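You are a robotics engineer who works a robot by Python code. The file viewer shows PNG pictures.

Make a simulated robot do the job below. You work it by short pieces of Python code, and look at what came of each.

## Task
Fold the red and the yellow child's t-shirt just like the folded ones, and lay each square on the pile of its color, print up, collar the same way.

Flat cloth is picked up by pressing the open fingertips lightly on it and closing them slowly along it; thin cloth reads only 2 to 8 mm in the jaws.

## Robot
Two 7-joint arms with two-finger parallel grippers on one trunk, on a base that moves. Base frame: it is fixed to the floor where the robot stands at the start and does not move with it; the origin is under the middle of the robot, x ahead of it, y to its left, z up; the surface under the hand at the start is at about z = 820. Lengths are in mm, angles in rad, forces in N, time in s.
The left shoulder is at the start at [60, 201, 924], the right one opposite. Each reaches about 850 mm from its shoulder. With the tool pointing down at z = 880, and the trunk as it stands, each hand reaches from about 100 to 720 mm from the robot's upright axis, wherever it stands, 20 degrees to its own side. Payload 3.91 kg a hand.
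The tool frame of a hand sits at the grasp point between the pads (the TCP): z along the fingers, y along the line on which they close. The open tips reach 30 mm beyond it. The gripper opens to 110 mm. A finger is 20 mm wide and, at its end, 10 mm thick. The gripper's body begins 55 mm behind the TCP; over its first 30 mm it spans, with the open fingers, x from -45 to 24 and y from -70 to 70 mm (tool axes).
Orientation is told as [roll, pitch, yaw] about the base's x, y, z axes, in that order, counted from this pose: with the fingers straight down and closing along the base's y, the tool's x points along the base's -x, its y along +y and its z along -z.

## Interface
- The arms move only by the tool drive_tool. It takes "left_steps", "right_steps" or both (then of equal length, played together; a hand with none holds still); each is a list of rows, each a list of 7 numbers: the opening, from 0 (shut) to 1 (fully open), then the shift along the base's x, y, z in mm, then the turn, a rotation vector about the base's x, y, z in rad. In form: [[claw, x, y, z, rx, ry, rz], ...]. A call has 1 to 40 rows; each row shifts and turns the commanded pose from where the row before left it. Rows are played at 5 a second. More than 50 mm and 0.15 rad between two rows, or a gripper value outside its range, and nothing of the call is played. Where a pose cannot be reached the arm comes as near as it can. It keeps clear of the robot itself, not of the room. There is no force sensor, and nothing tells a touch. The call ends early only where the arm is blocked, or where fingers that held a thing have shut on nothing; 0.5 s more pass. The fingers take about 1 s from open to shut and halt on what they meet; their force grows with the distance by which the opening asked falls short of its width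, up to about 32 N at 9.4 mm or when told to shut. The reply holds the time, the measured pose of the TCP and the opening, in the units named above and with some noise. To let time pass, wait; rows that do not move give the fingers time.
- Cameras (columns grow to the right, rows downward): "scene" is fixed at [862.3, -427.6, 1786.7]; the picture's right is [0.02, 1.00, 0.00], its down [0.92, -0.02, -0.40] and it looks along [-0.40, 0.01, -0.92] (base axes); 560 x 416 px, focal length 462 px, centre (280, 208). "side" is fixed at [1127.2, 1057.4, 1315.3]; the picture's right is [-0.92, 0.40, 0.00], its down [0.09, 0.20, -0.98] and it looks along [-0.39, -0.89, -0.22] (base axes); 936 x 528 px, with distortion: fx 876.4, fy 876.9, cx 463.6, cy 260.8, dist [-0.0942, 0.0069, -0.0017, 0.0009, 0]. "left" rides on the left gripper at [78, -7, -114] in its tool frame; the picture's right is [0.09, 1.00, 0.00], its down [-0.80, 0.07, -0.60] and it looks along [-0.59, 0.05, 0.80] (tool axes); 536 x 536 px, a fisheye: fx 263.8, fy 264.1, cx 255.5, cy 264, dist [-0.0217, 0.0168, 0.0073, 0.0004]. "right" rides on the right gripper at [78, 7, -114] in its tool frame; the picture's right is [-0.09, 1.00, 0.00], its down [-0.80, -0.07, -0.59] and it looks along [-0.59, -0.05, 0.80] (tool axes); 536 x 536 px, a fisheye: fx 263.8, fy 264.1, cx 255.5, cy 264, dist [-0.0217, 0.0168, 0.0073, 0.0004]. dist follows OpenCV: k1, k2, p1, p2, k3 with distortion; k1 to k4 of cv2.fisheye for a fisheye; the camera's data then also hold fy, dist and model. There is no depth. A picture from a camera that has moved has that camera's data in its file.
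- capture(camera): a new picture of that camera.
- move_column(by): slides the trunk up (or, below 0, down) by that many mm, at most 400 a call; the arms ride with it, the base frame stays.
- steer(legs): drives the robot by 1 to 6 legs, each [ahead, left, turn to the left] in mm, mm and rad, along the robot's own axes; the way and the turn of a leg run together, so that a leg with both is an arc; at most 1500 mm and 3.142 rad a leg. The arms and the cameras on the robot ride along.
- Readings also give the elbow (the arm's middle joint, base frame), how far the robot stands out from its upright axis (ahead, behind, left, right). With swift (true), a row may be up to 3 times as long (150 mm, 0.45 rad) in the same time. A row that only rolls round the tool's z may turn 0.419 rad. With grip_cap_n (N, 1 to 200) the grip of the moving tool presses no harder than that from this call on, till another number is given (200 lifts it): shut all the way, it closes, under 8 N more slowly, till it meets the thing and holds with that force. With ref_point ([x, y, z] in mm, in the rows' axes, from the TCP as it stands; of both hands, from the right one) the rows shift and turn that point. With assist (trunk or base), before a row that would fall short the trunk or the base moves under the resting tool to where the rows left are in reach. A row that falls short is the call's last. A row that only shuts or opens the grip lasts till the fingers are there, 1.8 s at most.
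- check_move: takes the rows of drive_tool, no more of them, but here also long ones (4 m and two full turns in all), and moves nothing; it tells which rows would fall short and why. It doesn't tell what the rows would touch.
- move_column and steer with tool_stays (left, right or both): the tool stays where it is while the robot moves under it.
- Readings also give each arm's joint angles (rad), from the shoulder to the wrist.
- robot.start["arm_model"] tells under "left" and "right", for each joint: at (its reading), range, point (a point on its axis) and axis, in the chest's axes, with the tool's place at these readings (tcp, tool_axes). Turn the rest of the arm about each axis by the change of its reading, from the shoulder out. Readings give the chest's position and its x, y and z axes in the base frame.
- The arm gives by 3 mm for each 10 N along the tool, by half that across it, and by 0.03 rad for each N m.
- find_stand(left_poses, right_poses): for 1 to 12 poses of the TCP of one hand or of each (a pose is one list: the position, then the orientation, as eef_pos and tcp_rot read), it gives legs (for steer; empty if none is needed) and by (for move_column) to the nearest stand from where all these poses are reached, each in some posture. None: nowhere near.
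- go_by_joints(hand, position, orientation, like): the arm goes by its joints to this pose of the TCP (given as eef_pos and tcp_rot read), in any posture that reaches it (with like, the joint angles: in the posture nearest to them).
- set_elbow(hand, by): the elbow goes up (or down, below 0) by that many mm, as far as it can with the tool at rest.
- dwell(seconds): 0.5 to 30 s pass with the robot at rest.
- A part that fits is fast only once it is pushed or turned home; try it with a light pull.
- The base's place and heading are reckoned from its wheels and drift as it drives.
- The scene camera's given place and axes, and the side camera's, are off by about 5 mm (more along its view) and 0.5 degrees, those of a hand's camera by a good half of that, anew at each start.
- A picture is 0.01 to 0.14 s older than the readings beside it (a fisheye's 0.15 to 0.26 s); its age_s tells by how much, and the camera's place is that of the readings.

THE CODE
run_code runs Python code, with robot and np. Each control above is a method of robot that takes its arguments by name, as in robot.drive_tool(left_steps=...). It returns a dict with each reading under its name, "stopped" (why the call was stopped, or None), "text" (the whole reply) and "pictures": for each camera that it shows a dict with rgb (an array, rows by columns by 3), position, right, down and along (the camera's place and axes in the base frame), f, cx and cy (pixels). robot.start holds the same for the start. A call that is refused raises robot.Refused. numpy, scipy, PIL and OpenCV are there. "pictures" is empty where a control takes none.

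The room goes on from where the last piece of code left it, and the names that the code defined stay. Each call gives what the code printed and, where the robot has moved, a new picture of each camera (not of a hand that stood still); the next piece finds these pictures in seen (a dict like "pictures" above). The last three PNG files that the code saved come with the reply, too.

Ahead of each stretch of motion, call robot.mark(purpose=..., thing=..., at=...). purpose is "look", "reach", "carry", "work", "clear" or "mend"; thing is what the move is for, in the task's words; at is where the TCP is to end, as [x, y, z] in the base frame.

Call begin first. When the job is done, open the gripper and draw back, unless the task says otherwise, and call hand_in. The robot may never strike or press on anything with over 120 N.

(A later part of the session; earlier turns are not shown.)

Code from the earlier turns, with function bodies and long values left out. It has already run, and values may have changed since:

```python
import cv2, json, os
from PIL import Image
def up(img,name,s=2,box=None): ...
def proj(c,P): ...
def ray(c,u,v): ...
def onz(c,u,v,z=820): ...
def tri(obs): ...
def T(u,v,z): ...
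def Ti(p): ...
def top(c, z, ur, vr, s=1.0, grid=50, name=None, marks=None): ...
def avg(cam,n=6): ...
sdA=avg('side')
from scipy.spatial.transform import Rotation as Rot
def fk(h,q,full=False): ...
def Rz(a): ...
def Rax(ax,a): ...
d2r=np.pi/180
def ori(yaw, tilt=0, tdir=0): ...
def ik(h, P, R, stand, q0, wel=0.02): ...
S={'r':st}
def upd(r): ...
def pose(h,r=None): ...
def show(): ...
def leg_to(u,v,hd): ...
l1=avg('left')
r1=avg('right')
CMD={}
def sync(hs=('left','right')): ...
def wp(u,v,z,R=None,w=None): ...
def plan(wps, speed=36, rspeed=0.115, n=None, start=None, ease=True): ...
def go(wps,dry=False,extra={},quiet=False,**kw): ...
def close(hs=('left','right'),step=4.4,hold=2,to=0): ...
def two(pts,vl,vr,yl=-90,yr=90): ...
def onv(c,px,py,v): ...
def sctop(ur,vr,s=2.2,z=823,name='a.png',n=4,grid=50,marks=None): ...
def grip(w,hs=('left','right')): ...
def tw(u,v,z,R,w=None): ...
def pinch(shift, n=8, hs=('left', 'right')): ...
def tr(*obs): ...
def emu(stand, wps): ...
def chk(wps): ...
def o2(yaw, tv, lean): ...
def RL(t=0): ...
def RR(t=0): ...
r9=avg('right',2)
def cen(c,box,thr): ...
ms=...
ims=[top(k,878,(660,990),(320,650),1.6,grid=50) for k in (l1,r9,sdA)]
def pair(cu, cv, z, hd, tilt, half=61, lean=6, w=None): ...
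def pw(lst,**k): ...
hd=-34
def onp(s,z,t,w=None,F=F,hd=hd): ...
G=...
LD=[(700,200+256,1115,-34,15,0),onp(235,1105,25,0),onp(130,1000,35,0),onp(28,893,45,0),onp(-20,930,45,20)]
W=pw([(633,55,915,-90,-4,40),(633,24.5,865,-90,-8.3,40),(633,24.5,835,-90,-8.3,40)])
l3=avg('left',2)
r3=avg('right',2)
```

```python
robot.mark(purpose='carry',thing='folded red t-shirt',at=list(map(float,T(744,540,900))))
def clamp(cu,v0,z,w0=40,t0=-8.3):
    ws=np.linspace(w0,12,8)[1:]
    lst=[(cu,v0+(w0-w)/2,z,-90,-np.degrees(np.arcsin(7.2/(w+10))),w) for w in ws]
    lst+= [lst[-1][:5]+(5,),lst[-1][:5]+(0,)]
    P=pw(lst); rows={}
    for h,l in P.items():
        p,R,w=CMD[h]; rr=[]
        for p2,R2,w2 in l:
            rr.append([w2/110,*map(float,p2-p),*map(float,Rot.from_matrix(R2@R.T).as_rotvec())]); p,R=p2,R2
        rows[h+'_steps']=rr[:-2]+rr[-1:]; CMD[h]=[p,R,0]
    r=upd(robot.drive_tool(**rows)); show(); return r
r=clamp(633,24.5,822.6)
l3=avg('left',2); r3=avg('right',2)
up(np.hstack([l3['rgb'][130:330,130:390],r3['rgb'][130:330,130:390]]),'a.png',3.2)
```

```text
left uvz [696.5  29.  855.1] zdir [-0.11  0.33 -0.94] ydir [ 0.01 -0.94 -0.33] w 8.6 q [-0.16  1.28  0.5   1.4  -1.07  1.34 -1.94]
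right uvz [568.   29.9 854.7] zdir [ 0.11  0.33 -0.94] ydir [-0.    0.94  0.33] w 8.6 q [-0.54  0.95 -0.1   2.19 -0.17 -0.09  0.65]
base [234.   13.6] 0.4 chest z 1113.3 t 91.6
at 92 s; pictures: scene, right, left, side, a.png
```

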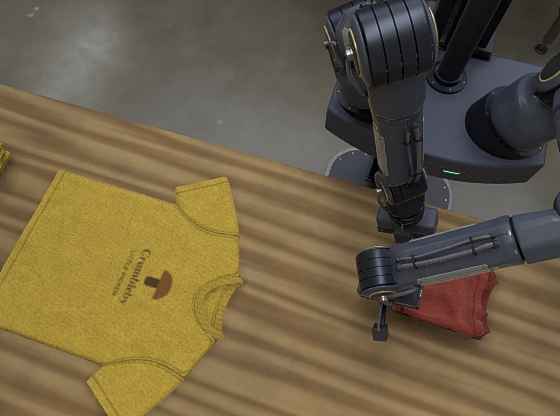

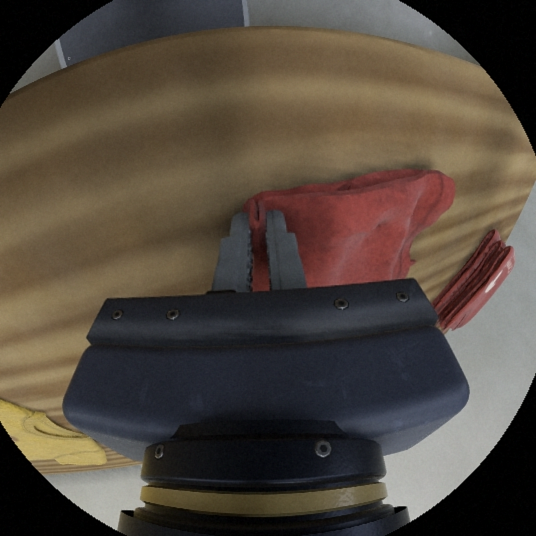

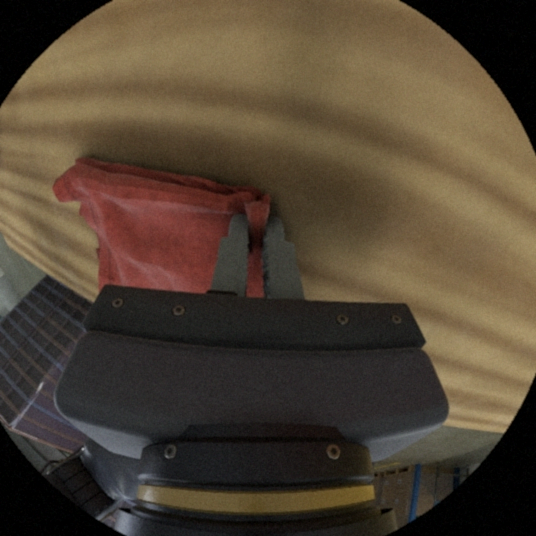

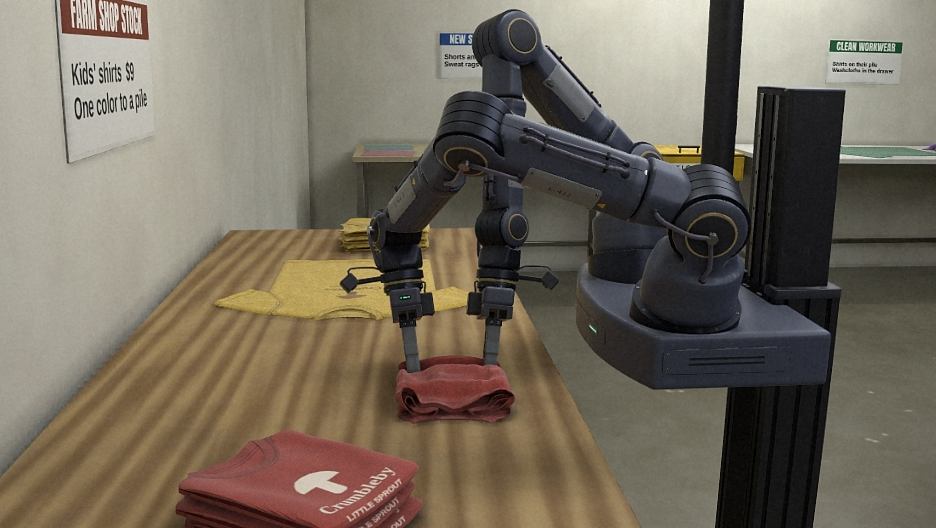

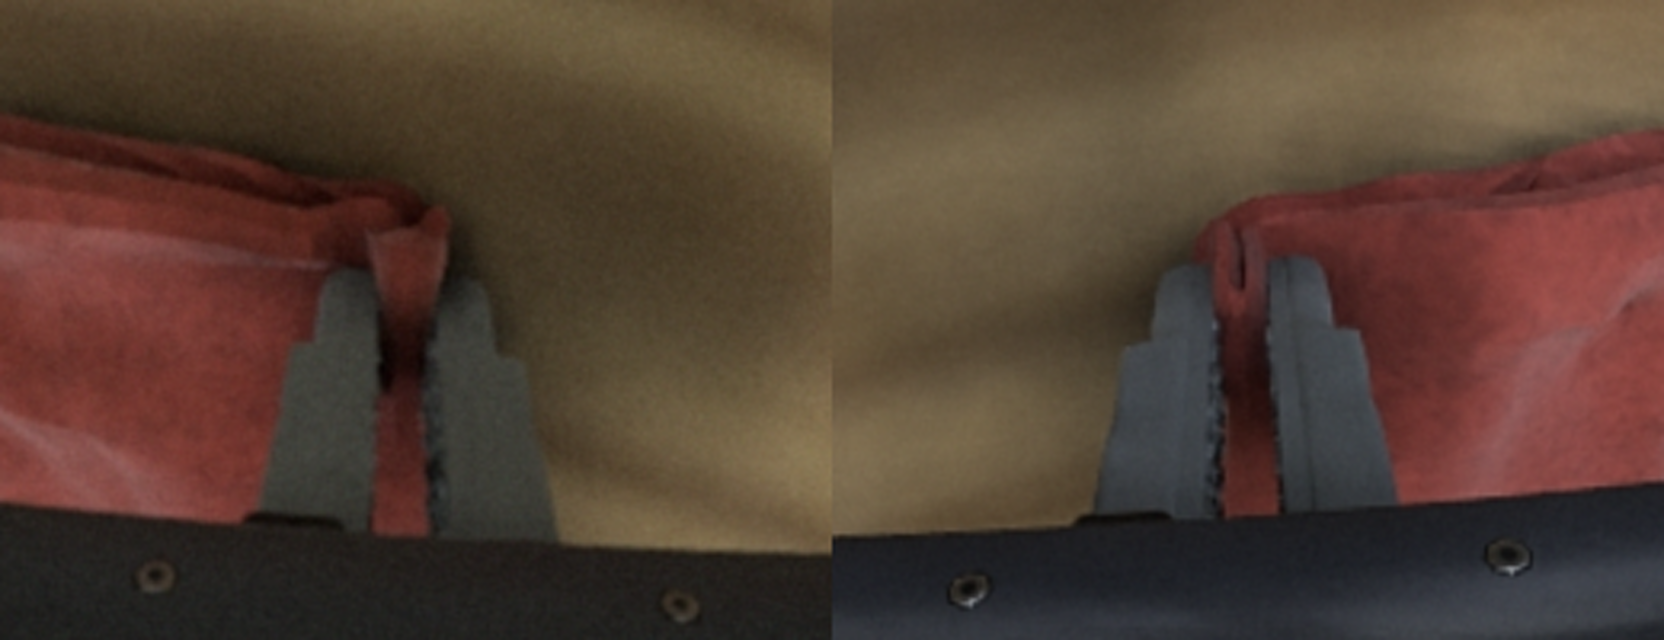

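```python
W=pw([(633,52,875,-90,-16),(633,95,955,-90,-8),(633,150,1020,-90,0),(645,178,1070,-86,5),(700,178,1102,-70,10),(780,168,1112,-52,16),(860,160,1115,-38,22),(900,160,1115,-34,24)])
go(W,dry=True,speed=26)
r=go(W,speed=26)
```

```text
25 rows: every row is in reach
left err uvz [ 0.3  2.6 -0.4] rot 0.005 w 7.4
right err uvz [-1.1  2.7 -0.1] rot 0.003 w 7.0
left uvz [ 926.1  222.5 1141.9] zdir [ 0.28 -0.31 -0.91] ydir [ 0.76 -0.51  0.41] w 7.4 q [ 0.19  0.94  0.68  0.65 -0.61  1.39 -2.03]
right uvz [ 852.9  116.3 1142.2] zdir [ 0.39 -0.14 -0.91] ydir [-0.76  0.51 -0.41] w 7.0 q [-0.73  1.12 -0.16  0.64 -0.5   1.36 -0.31]
base [234.   13.6] 0.4 chest z 1113.2 t 97.4
at 97 s; pictures: scene, right, left, side
```

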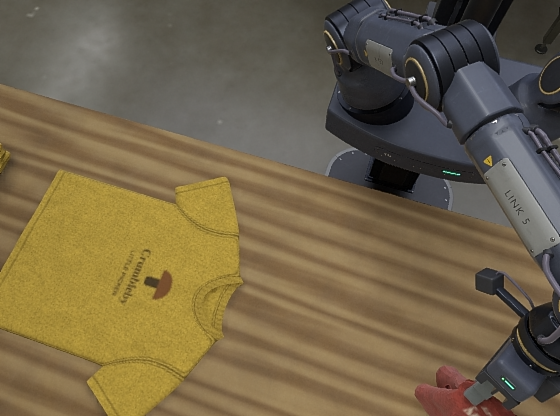

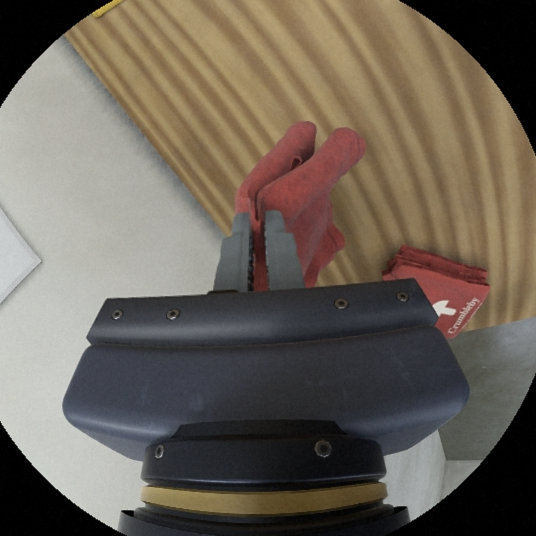

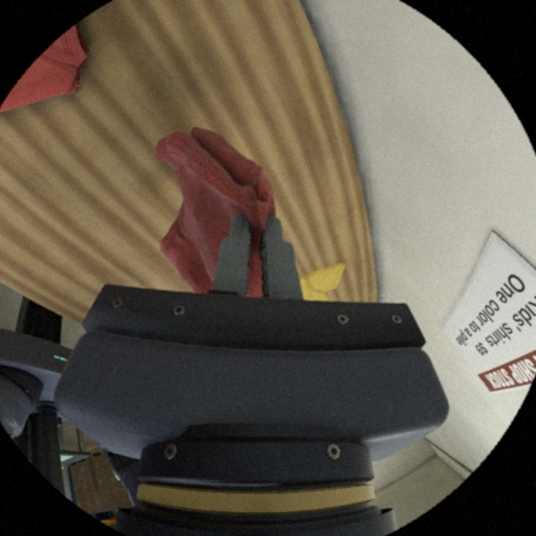

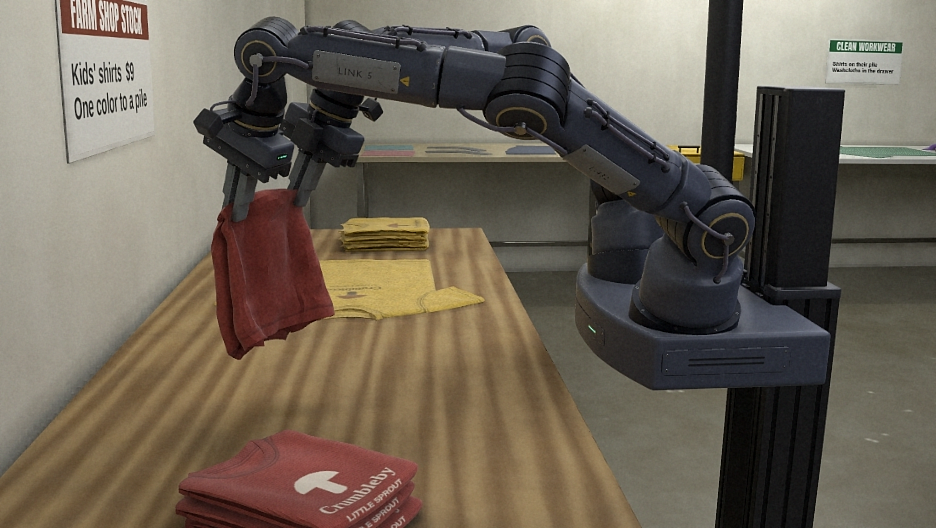

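```python
s10=avg('side',3); l10=avg('left',3); r10=avg('right',3)
up(s10['rgb'],'a.png',5,(190,170,360,370))
up(np.hstack([l10['rgb'][100:330,130:390],r10['rgb'][100:330,130:390]]),'b.png',3.2)
print('collar tip L',onv(s10,238,360,205),'hem L',tr((l10,156,148),(s10,243,347)),'hem R',tr((r10,362,140),(s10,334,313)))
```

```text
collar tip L [943.48 205.   916.98] hem L (array([913.2, 249.9, 954.1]), 14.2) hem R (array([812.3, 125.8, 958.4]), 2.6)
at 99 s; pictures: a.png, b.png
```

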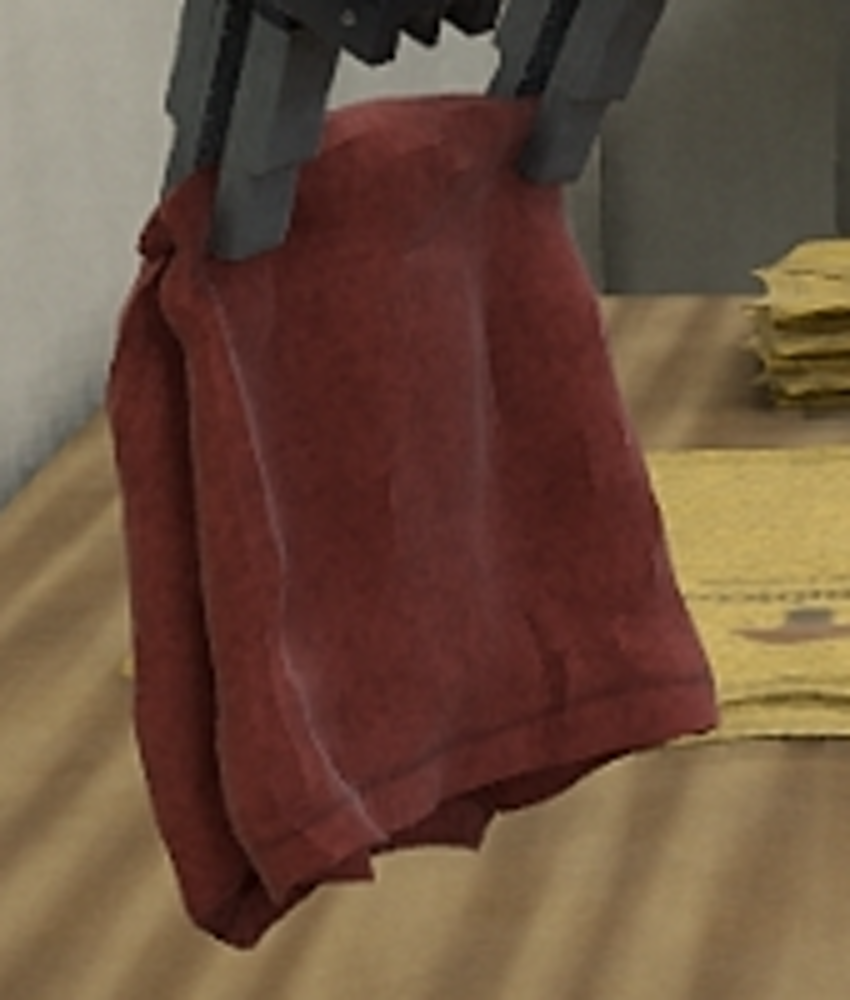

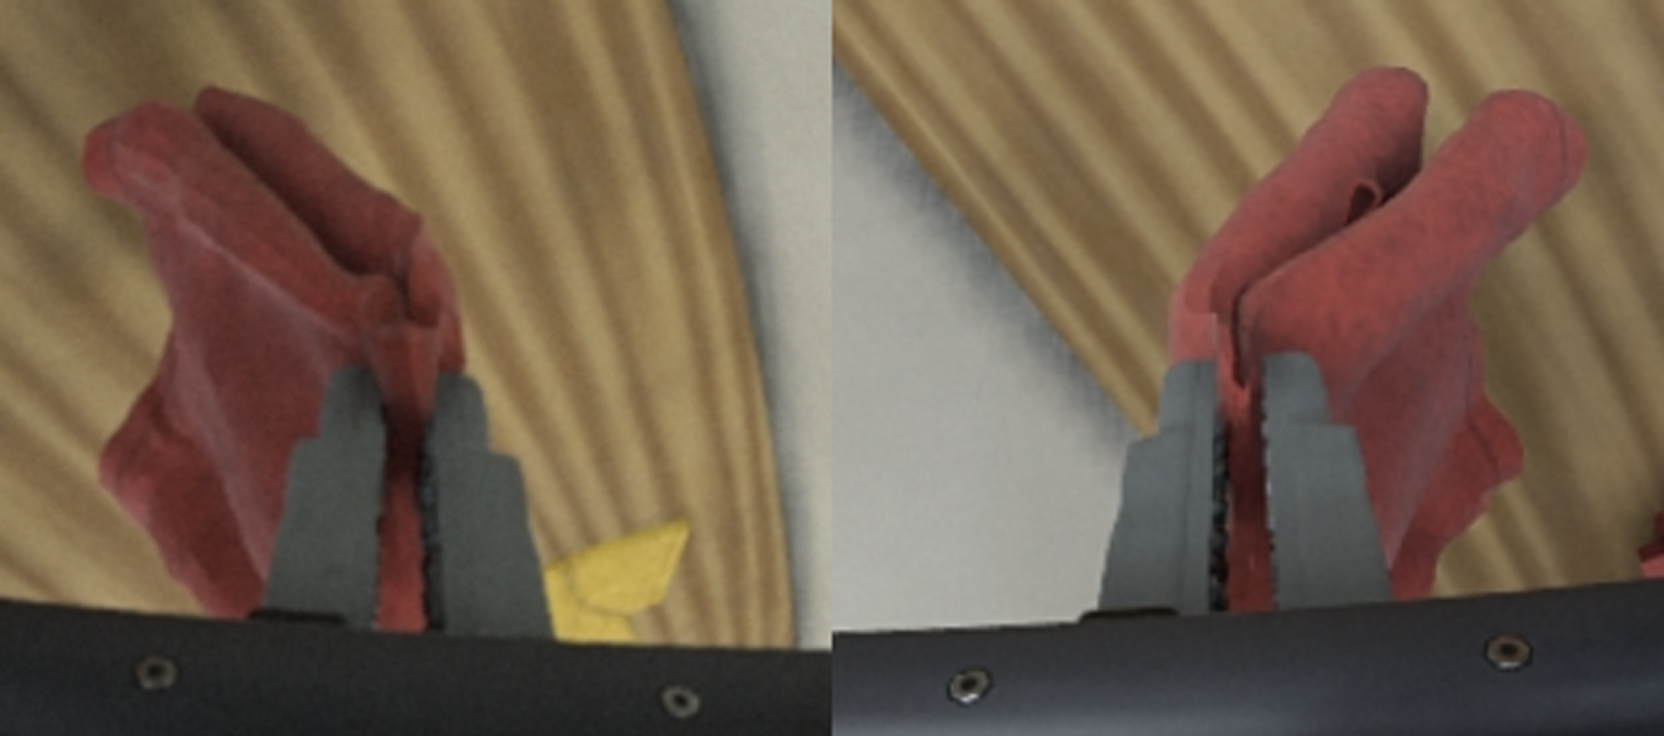

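```python
def drive(u,v,hd):
    b0=np.array(S['r']['robot x, y, heading']); off={h:(CMD[h][0]-pose(h)[0],CMD[h][1]@pose(h)[1].T) for h in CMD}
    r=upd(robot.steer(legs=[leg_to(u,v,hd)]))
    for h in CMD:
        p,R=pose(h); CMD[h][0]=p+off[h][0]; CMD[h][1]=R
    show(); return r
robot.mark(purpose='carry',thing='folded red t-shirt',at=list(map(float,T(800,590,915))))
r=drive(240,268,0)
s11=avg('side',3); l11=avg('left',3); r11=avg('right',3)
pm=[(952,508),(855,362),(702,465),(795,607),(807,503)]
ims=[top(k,877,(660,990),(320,650),2.2,grid=50,marks=pm) for k in (l11,r11)]
Image.fromarray(np.hstack(ims)).save('a.png')
```

```text
left uvz [ 931.4  478.9 1141.9] zdir [ 0.27 -0.31 -0.91] ydir [ 0.76 -0.51  0.41] w 7.4 q [ 0.19  0.94  0.68  0.66 -0.61  1.39 -2.03]
right uvz [ 858.7  372.2 1142.5] zdir [ 0.39 -0.14 -0.91] ydir [-0.76  0.51 -0.41] w 7.0 q [-0.73  1.12 -0.16  0.64 -0.5   1.36 -0.31]
base [240.6 272.7] 0.1 chest z 1113.2 t 101.1
at 102 s; pictures: scene, right, left, side, a.png
```

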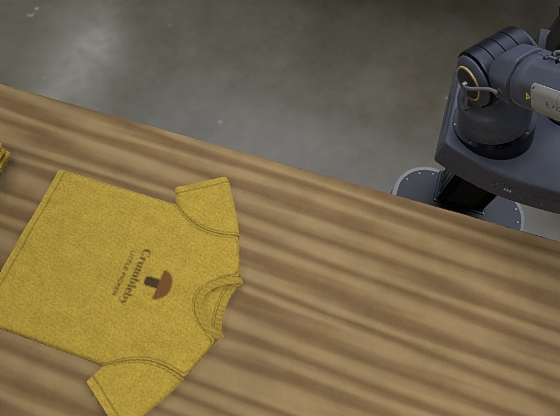

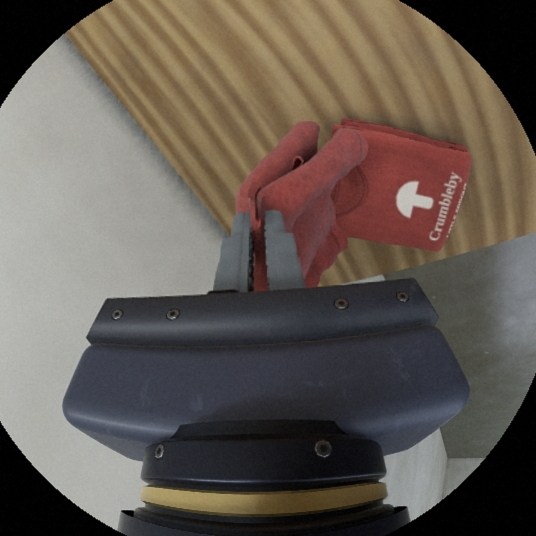

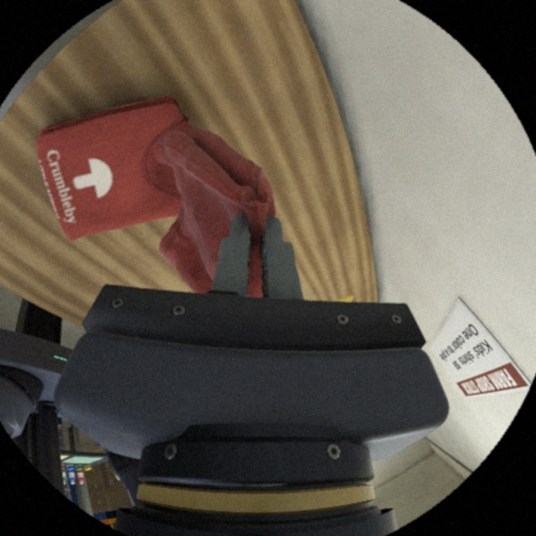

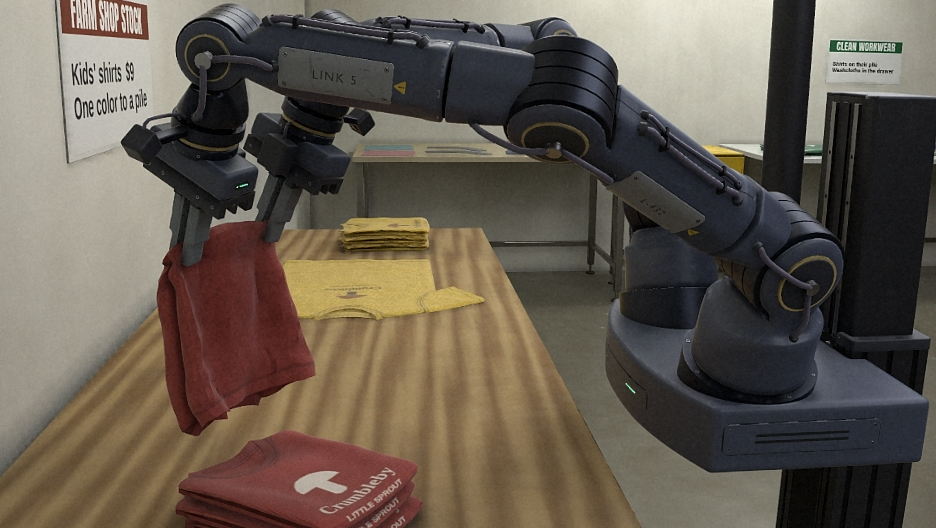

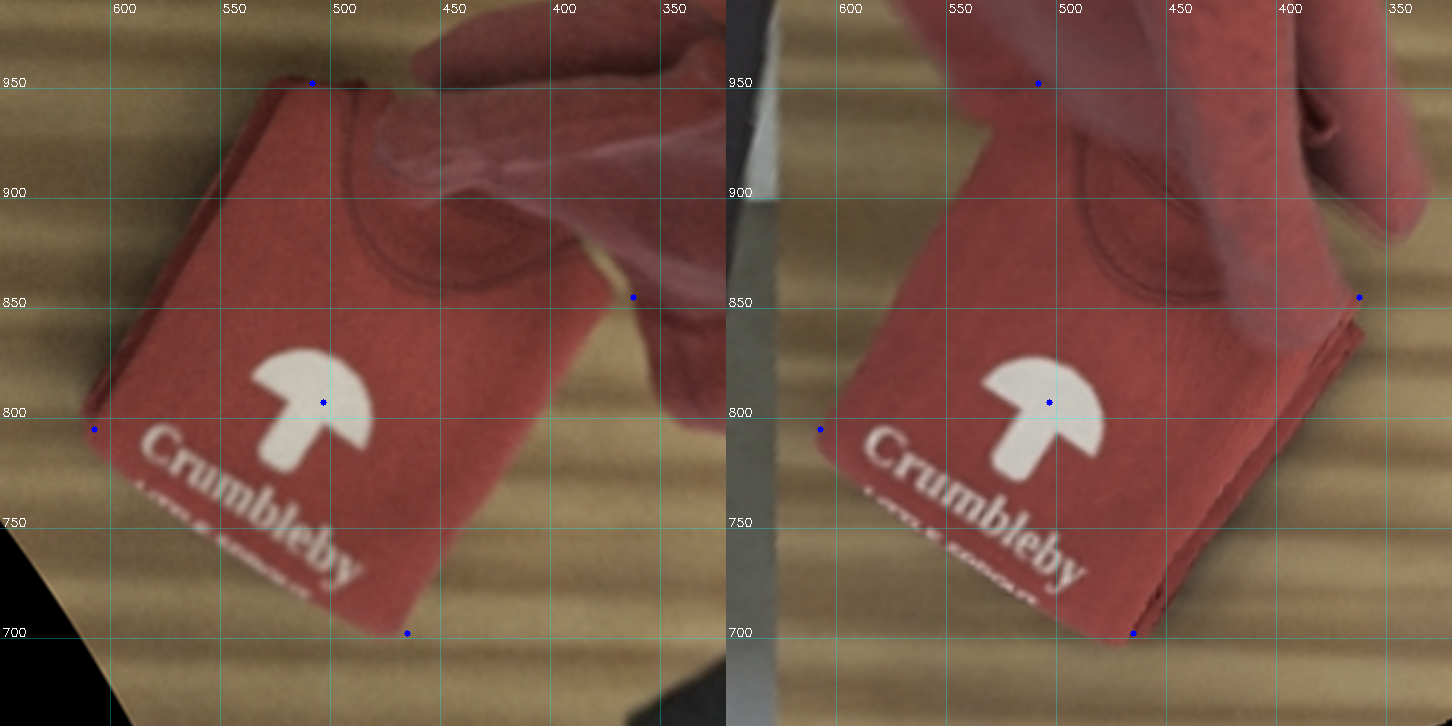

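```python
F=np.array([740,541.5]); hd=-32.5
def onp(s,z,t,w=None):
    e=np.array([np.cos(hd*d2r),np.sin(hd*d2r)]); p=F+s*e; return (p[0],p[1],z,hd,t,w)
A=[onp(238,1095,34),onp(246,1068,40),onp(215,1050,42),onp(170,1034,44),onp(125,1008,46)]
B=[onp(85,975,48),onp(52,935,50),onp(26,892,50)]
go(pw(A+B),dry=True,speed=22)
r=go(pw(A),speed=20)
s11=avg('side',2); up(s11['rgb'],'a.png',4,(130,260,450,528))
```

```text
19 rows: every row is in reach
left err uvz [-0.   1.9 -0.7] rot 0.005 w 7.4
right err uvz [-1.2  2.6 -0.6] rot 0.004 w 7.0
left uvz [ 861.8  541.8 1028. ] zdir [ 0.54 -0.47 -0.69] ydir [ 0.59 -0.37  0.72] w 7.4 q [ 0.84  0.82  0.91  1.48 -0.48  0.57 -2.24]
right uvz [ 791.6  434.4 1028.1] zdir [ 0.66 -0.29 -0.69] ydir [-0.59  0.38 -0.72] w 7.0 q [-1.06  1.25 -0.4   1.1  -0.76  1.    0.22]
base [240.5 272.5] 0.1 chest z 1113.2 t 106.1
at 106 s; pictures: scene, right, left, side, a.png
```

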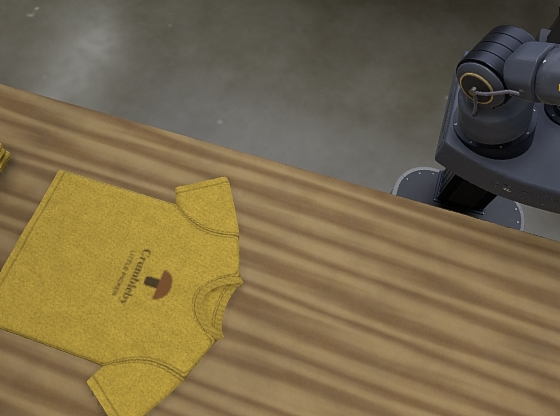

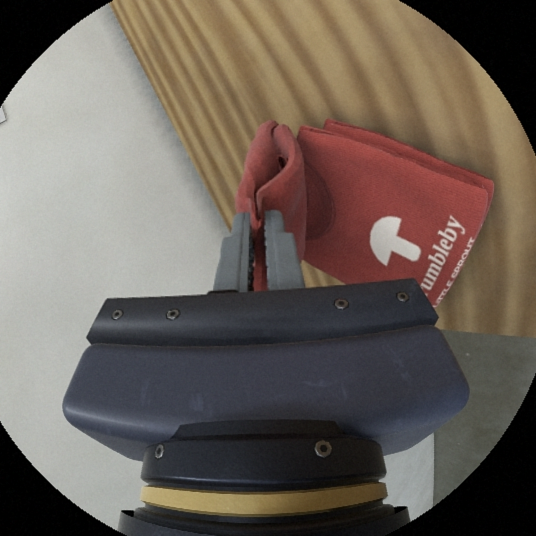

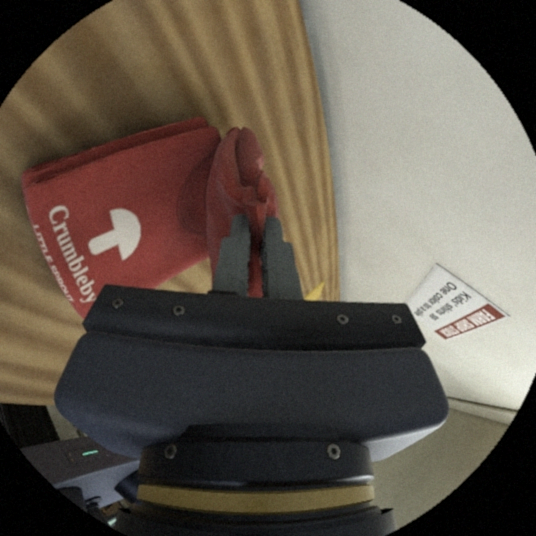

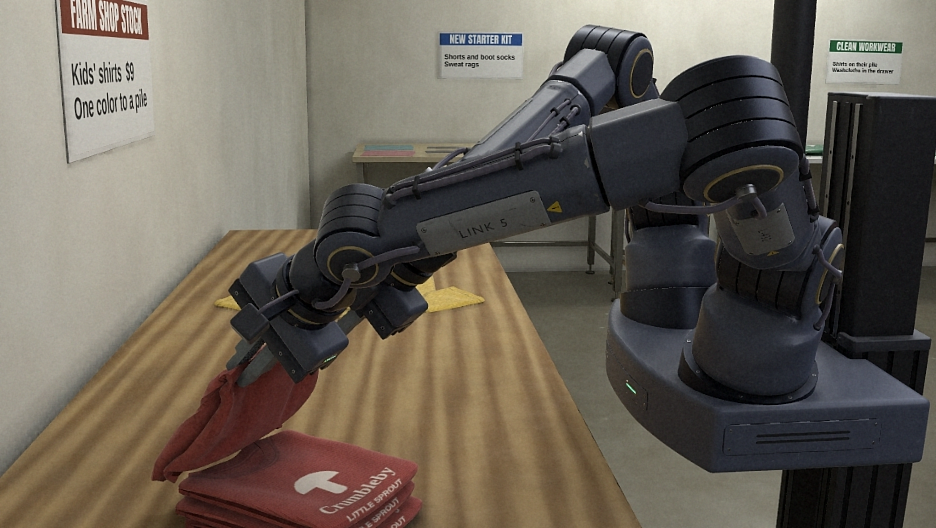

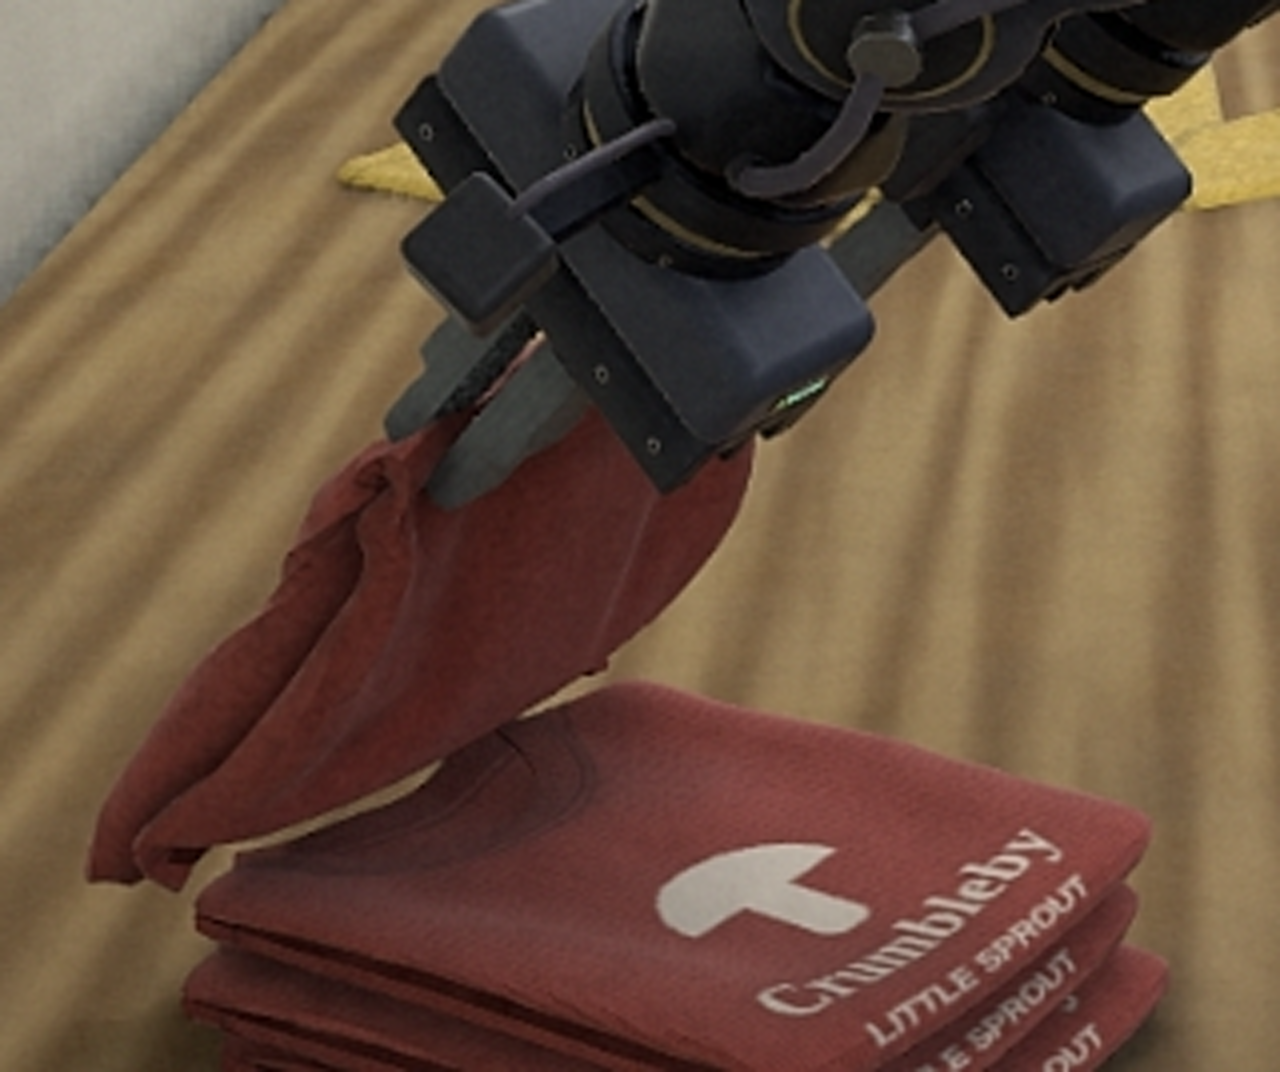

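```python
r=go(pw(B),speed=18)
s11=avg('side',2); up(s11['rgb'],'a.png',4,(130,300,490,528))
l12=avg('left',3); r12=avg('right',3)
pm=[(950,520),(855,370),(698,470),(792,610)]
ims=[top(k,890,(660,990),(320,650),2.2,grid=50,marks=pm) for k in (l12,r12)]
Image.fromarray(np.hstack(ims)).save('b.png')
```

```text
left err uvz [-0.3  1.8  0.5] rot 0.003 w 7.4
right err uvz [-1.1  2.2  0.2] rot 0.004 w 7.0
left uvz [776.8 595.7 911.7] zdir [ 0.59 -0.5  -0.64] ydir [ 0.54 -0.34  0.77] w 7.4 q [ 1.24  1.02  1.    1.72 -0.54  0.36 -2.54]
right uvz [707.1 487.9 911.4] zdir [ 0.7  -0.32 -0.64] ydir [-0.54  0.35 -0.76] w 7.0 q [-1.24  1.52 -0.4   1.11 -0.76  0.98  0.54]
base [240.6 272.6] 0.1 chest z 1113.3 t 111.1
at 112 s; pictures: scene, right, left, side, a.png, b.png
```

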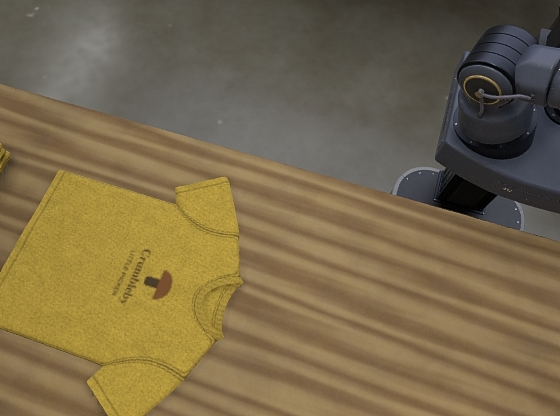

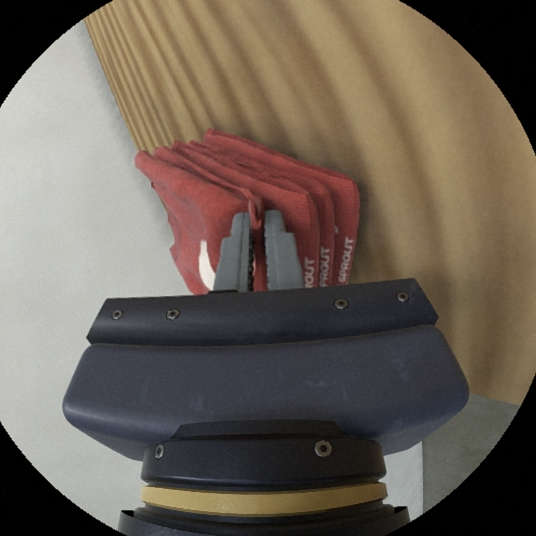

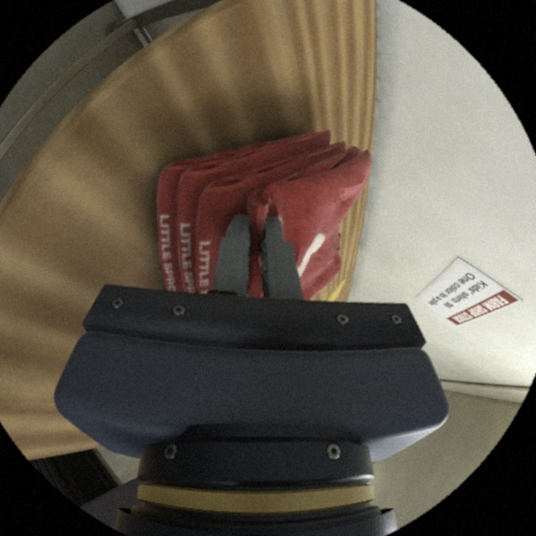

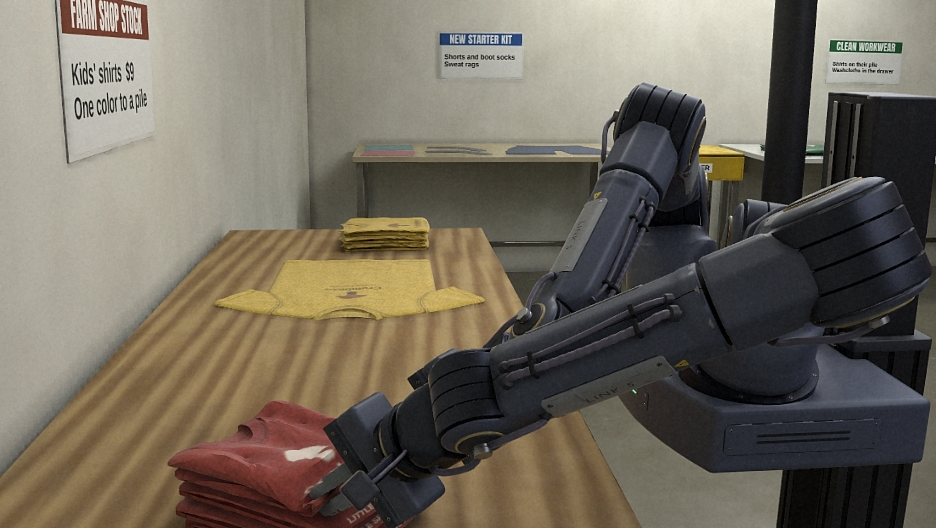

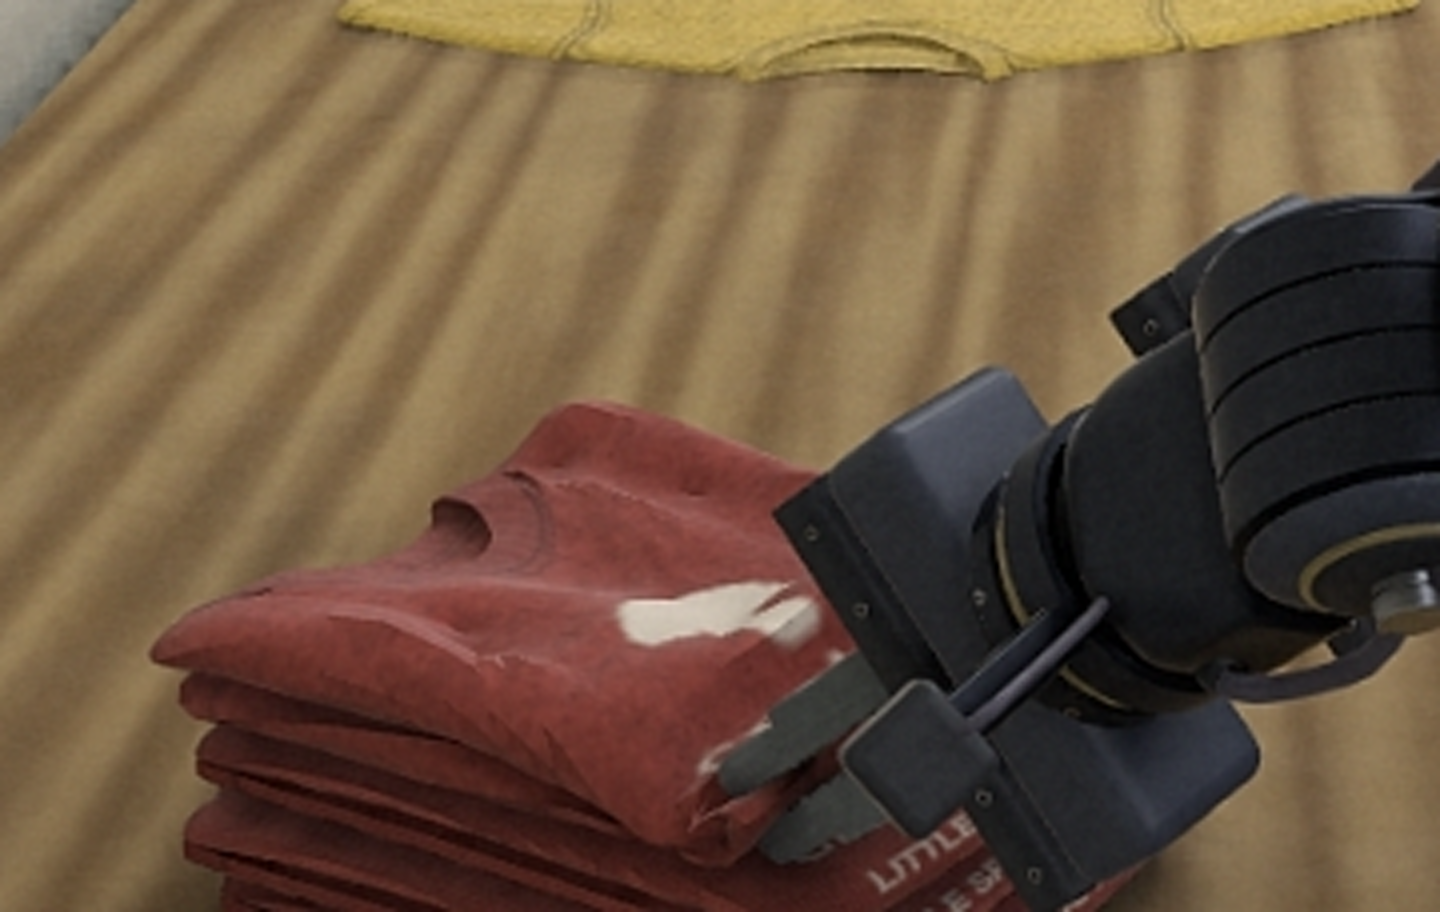

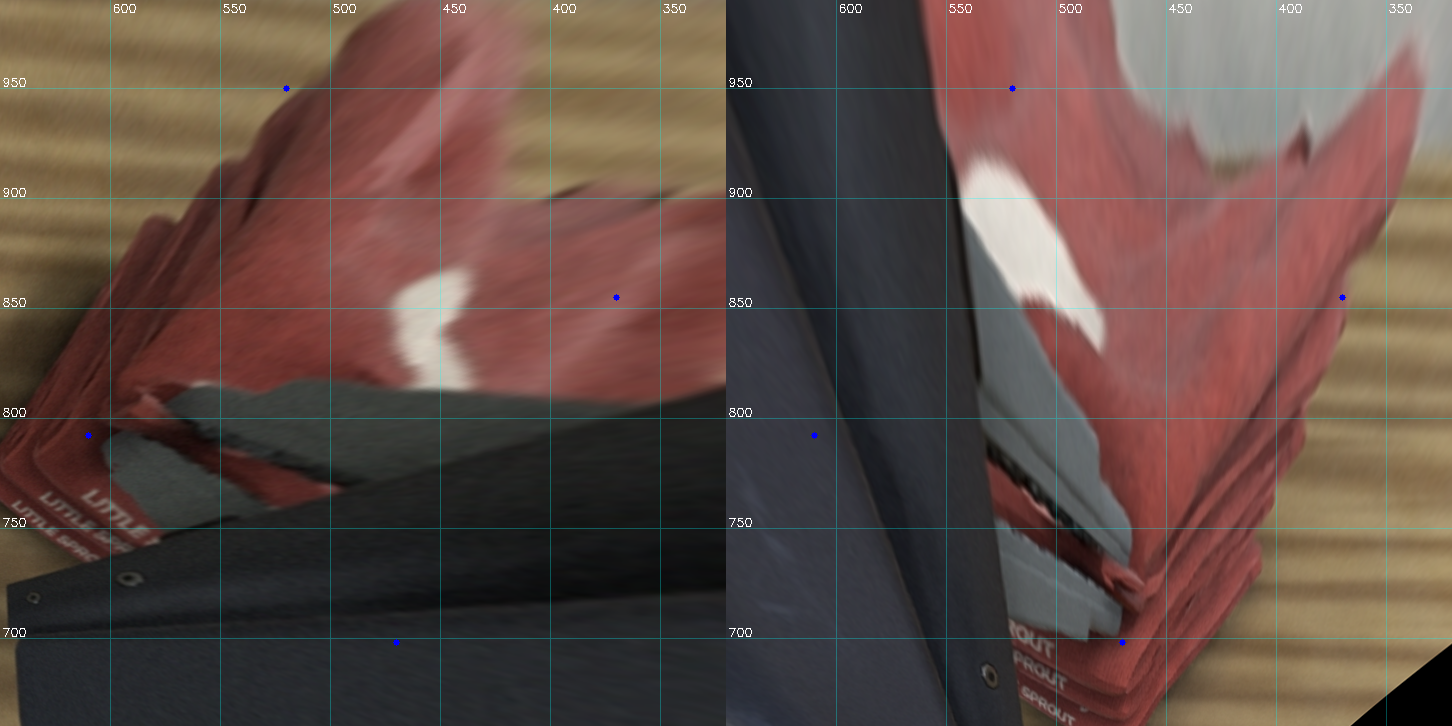

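```python
r=go(pw([onp(19,892,50,0)]),n=2,quiet=True)
robot.mark(purpose='clear',thing='folded red t-shirt',at=list(map(float,T(720,630,990))))
r=go(pw([onp(22,896,50,22),onp(21.5,896.5,50,22)]),n=3,ease=False,quiet=True)
W=pw([onp(0,906,50,24),onp(-25,925,46,26),onp(-40,975,34,34),onp(-35,1030,20,44)])
go(W,dry=True,speed=24)
r=go(W,speed=24)
s13=avg('side',3); up(s13['rgb'],'a.png',4,(130,330,490,528))
l13=avg('left',3); r13=avg('right',3)
ims=[top(k,900,(660,990),(320,650),2.2,grid=50,marks=pm) for k in (l13,r13)]
Image.fromarray(np.hstack(ims)).save('b.png')
```

```text
left err uvz [0.6 2.1 0.2] rot 0.005 w 7.4
right err uvz [-1.4  2.3  0.2] rot 0.004 w 7.0
left err uvz [-0.6  2.6  0.1] rot 0.002 w 21.4
right err uvz [-1.6  2.4 -0.1] rot 0.003 w 22.1
10 rows: every row is in reach
left err uvz [-0.6  1.1 -1.4] rot 0.005 w 44.5
right err uvz [-1.8  1.8 -0.9] rot 0.002 w 43.2
left uvz [ 735.7  621.  1056.6] zdir [ 0.23 -0.28 -0.93] ydir [ 0.79 -0.51  0.34] w 44.5 q [ 1.02  0.52  0.95  1.58 -0.52  1.03 -2.17]
right uvz [ 665.6  513.5 1057.1] zdir [ 0.34 -0.09 -0.94] ydir [-0.79  0.51 -0.34] w 43.2 q [-1.07  1.12 -0.11  1.05 -0.46  1.2   0.15]
base [240.5 272.5] 0.1 chest z 1113.2 t 116.5
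at 117 s; pictures: scene, right, left, side, a.png, b.png
```

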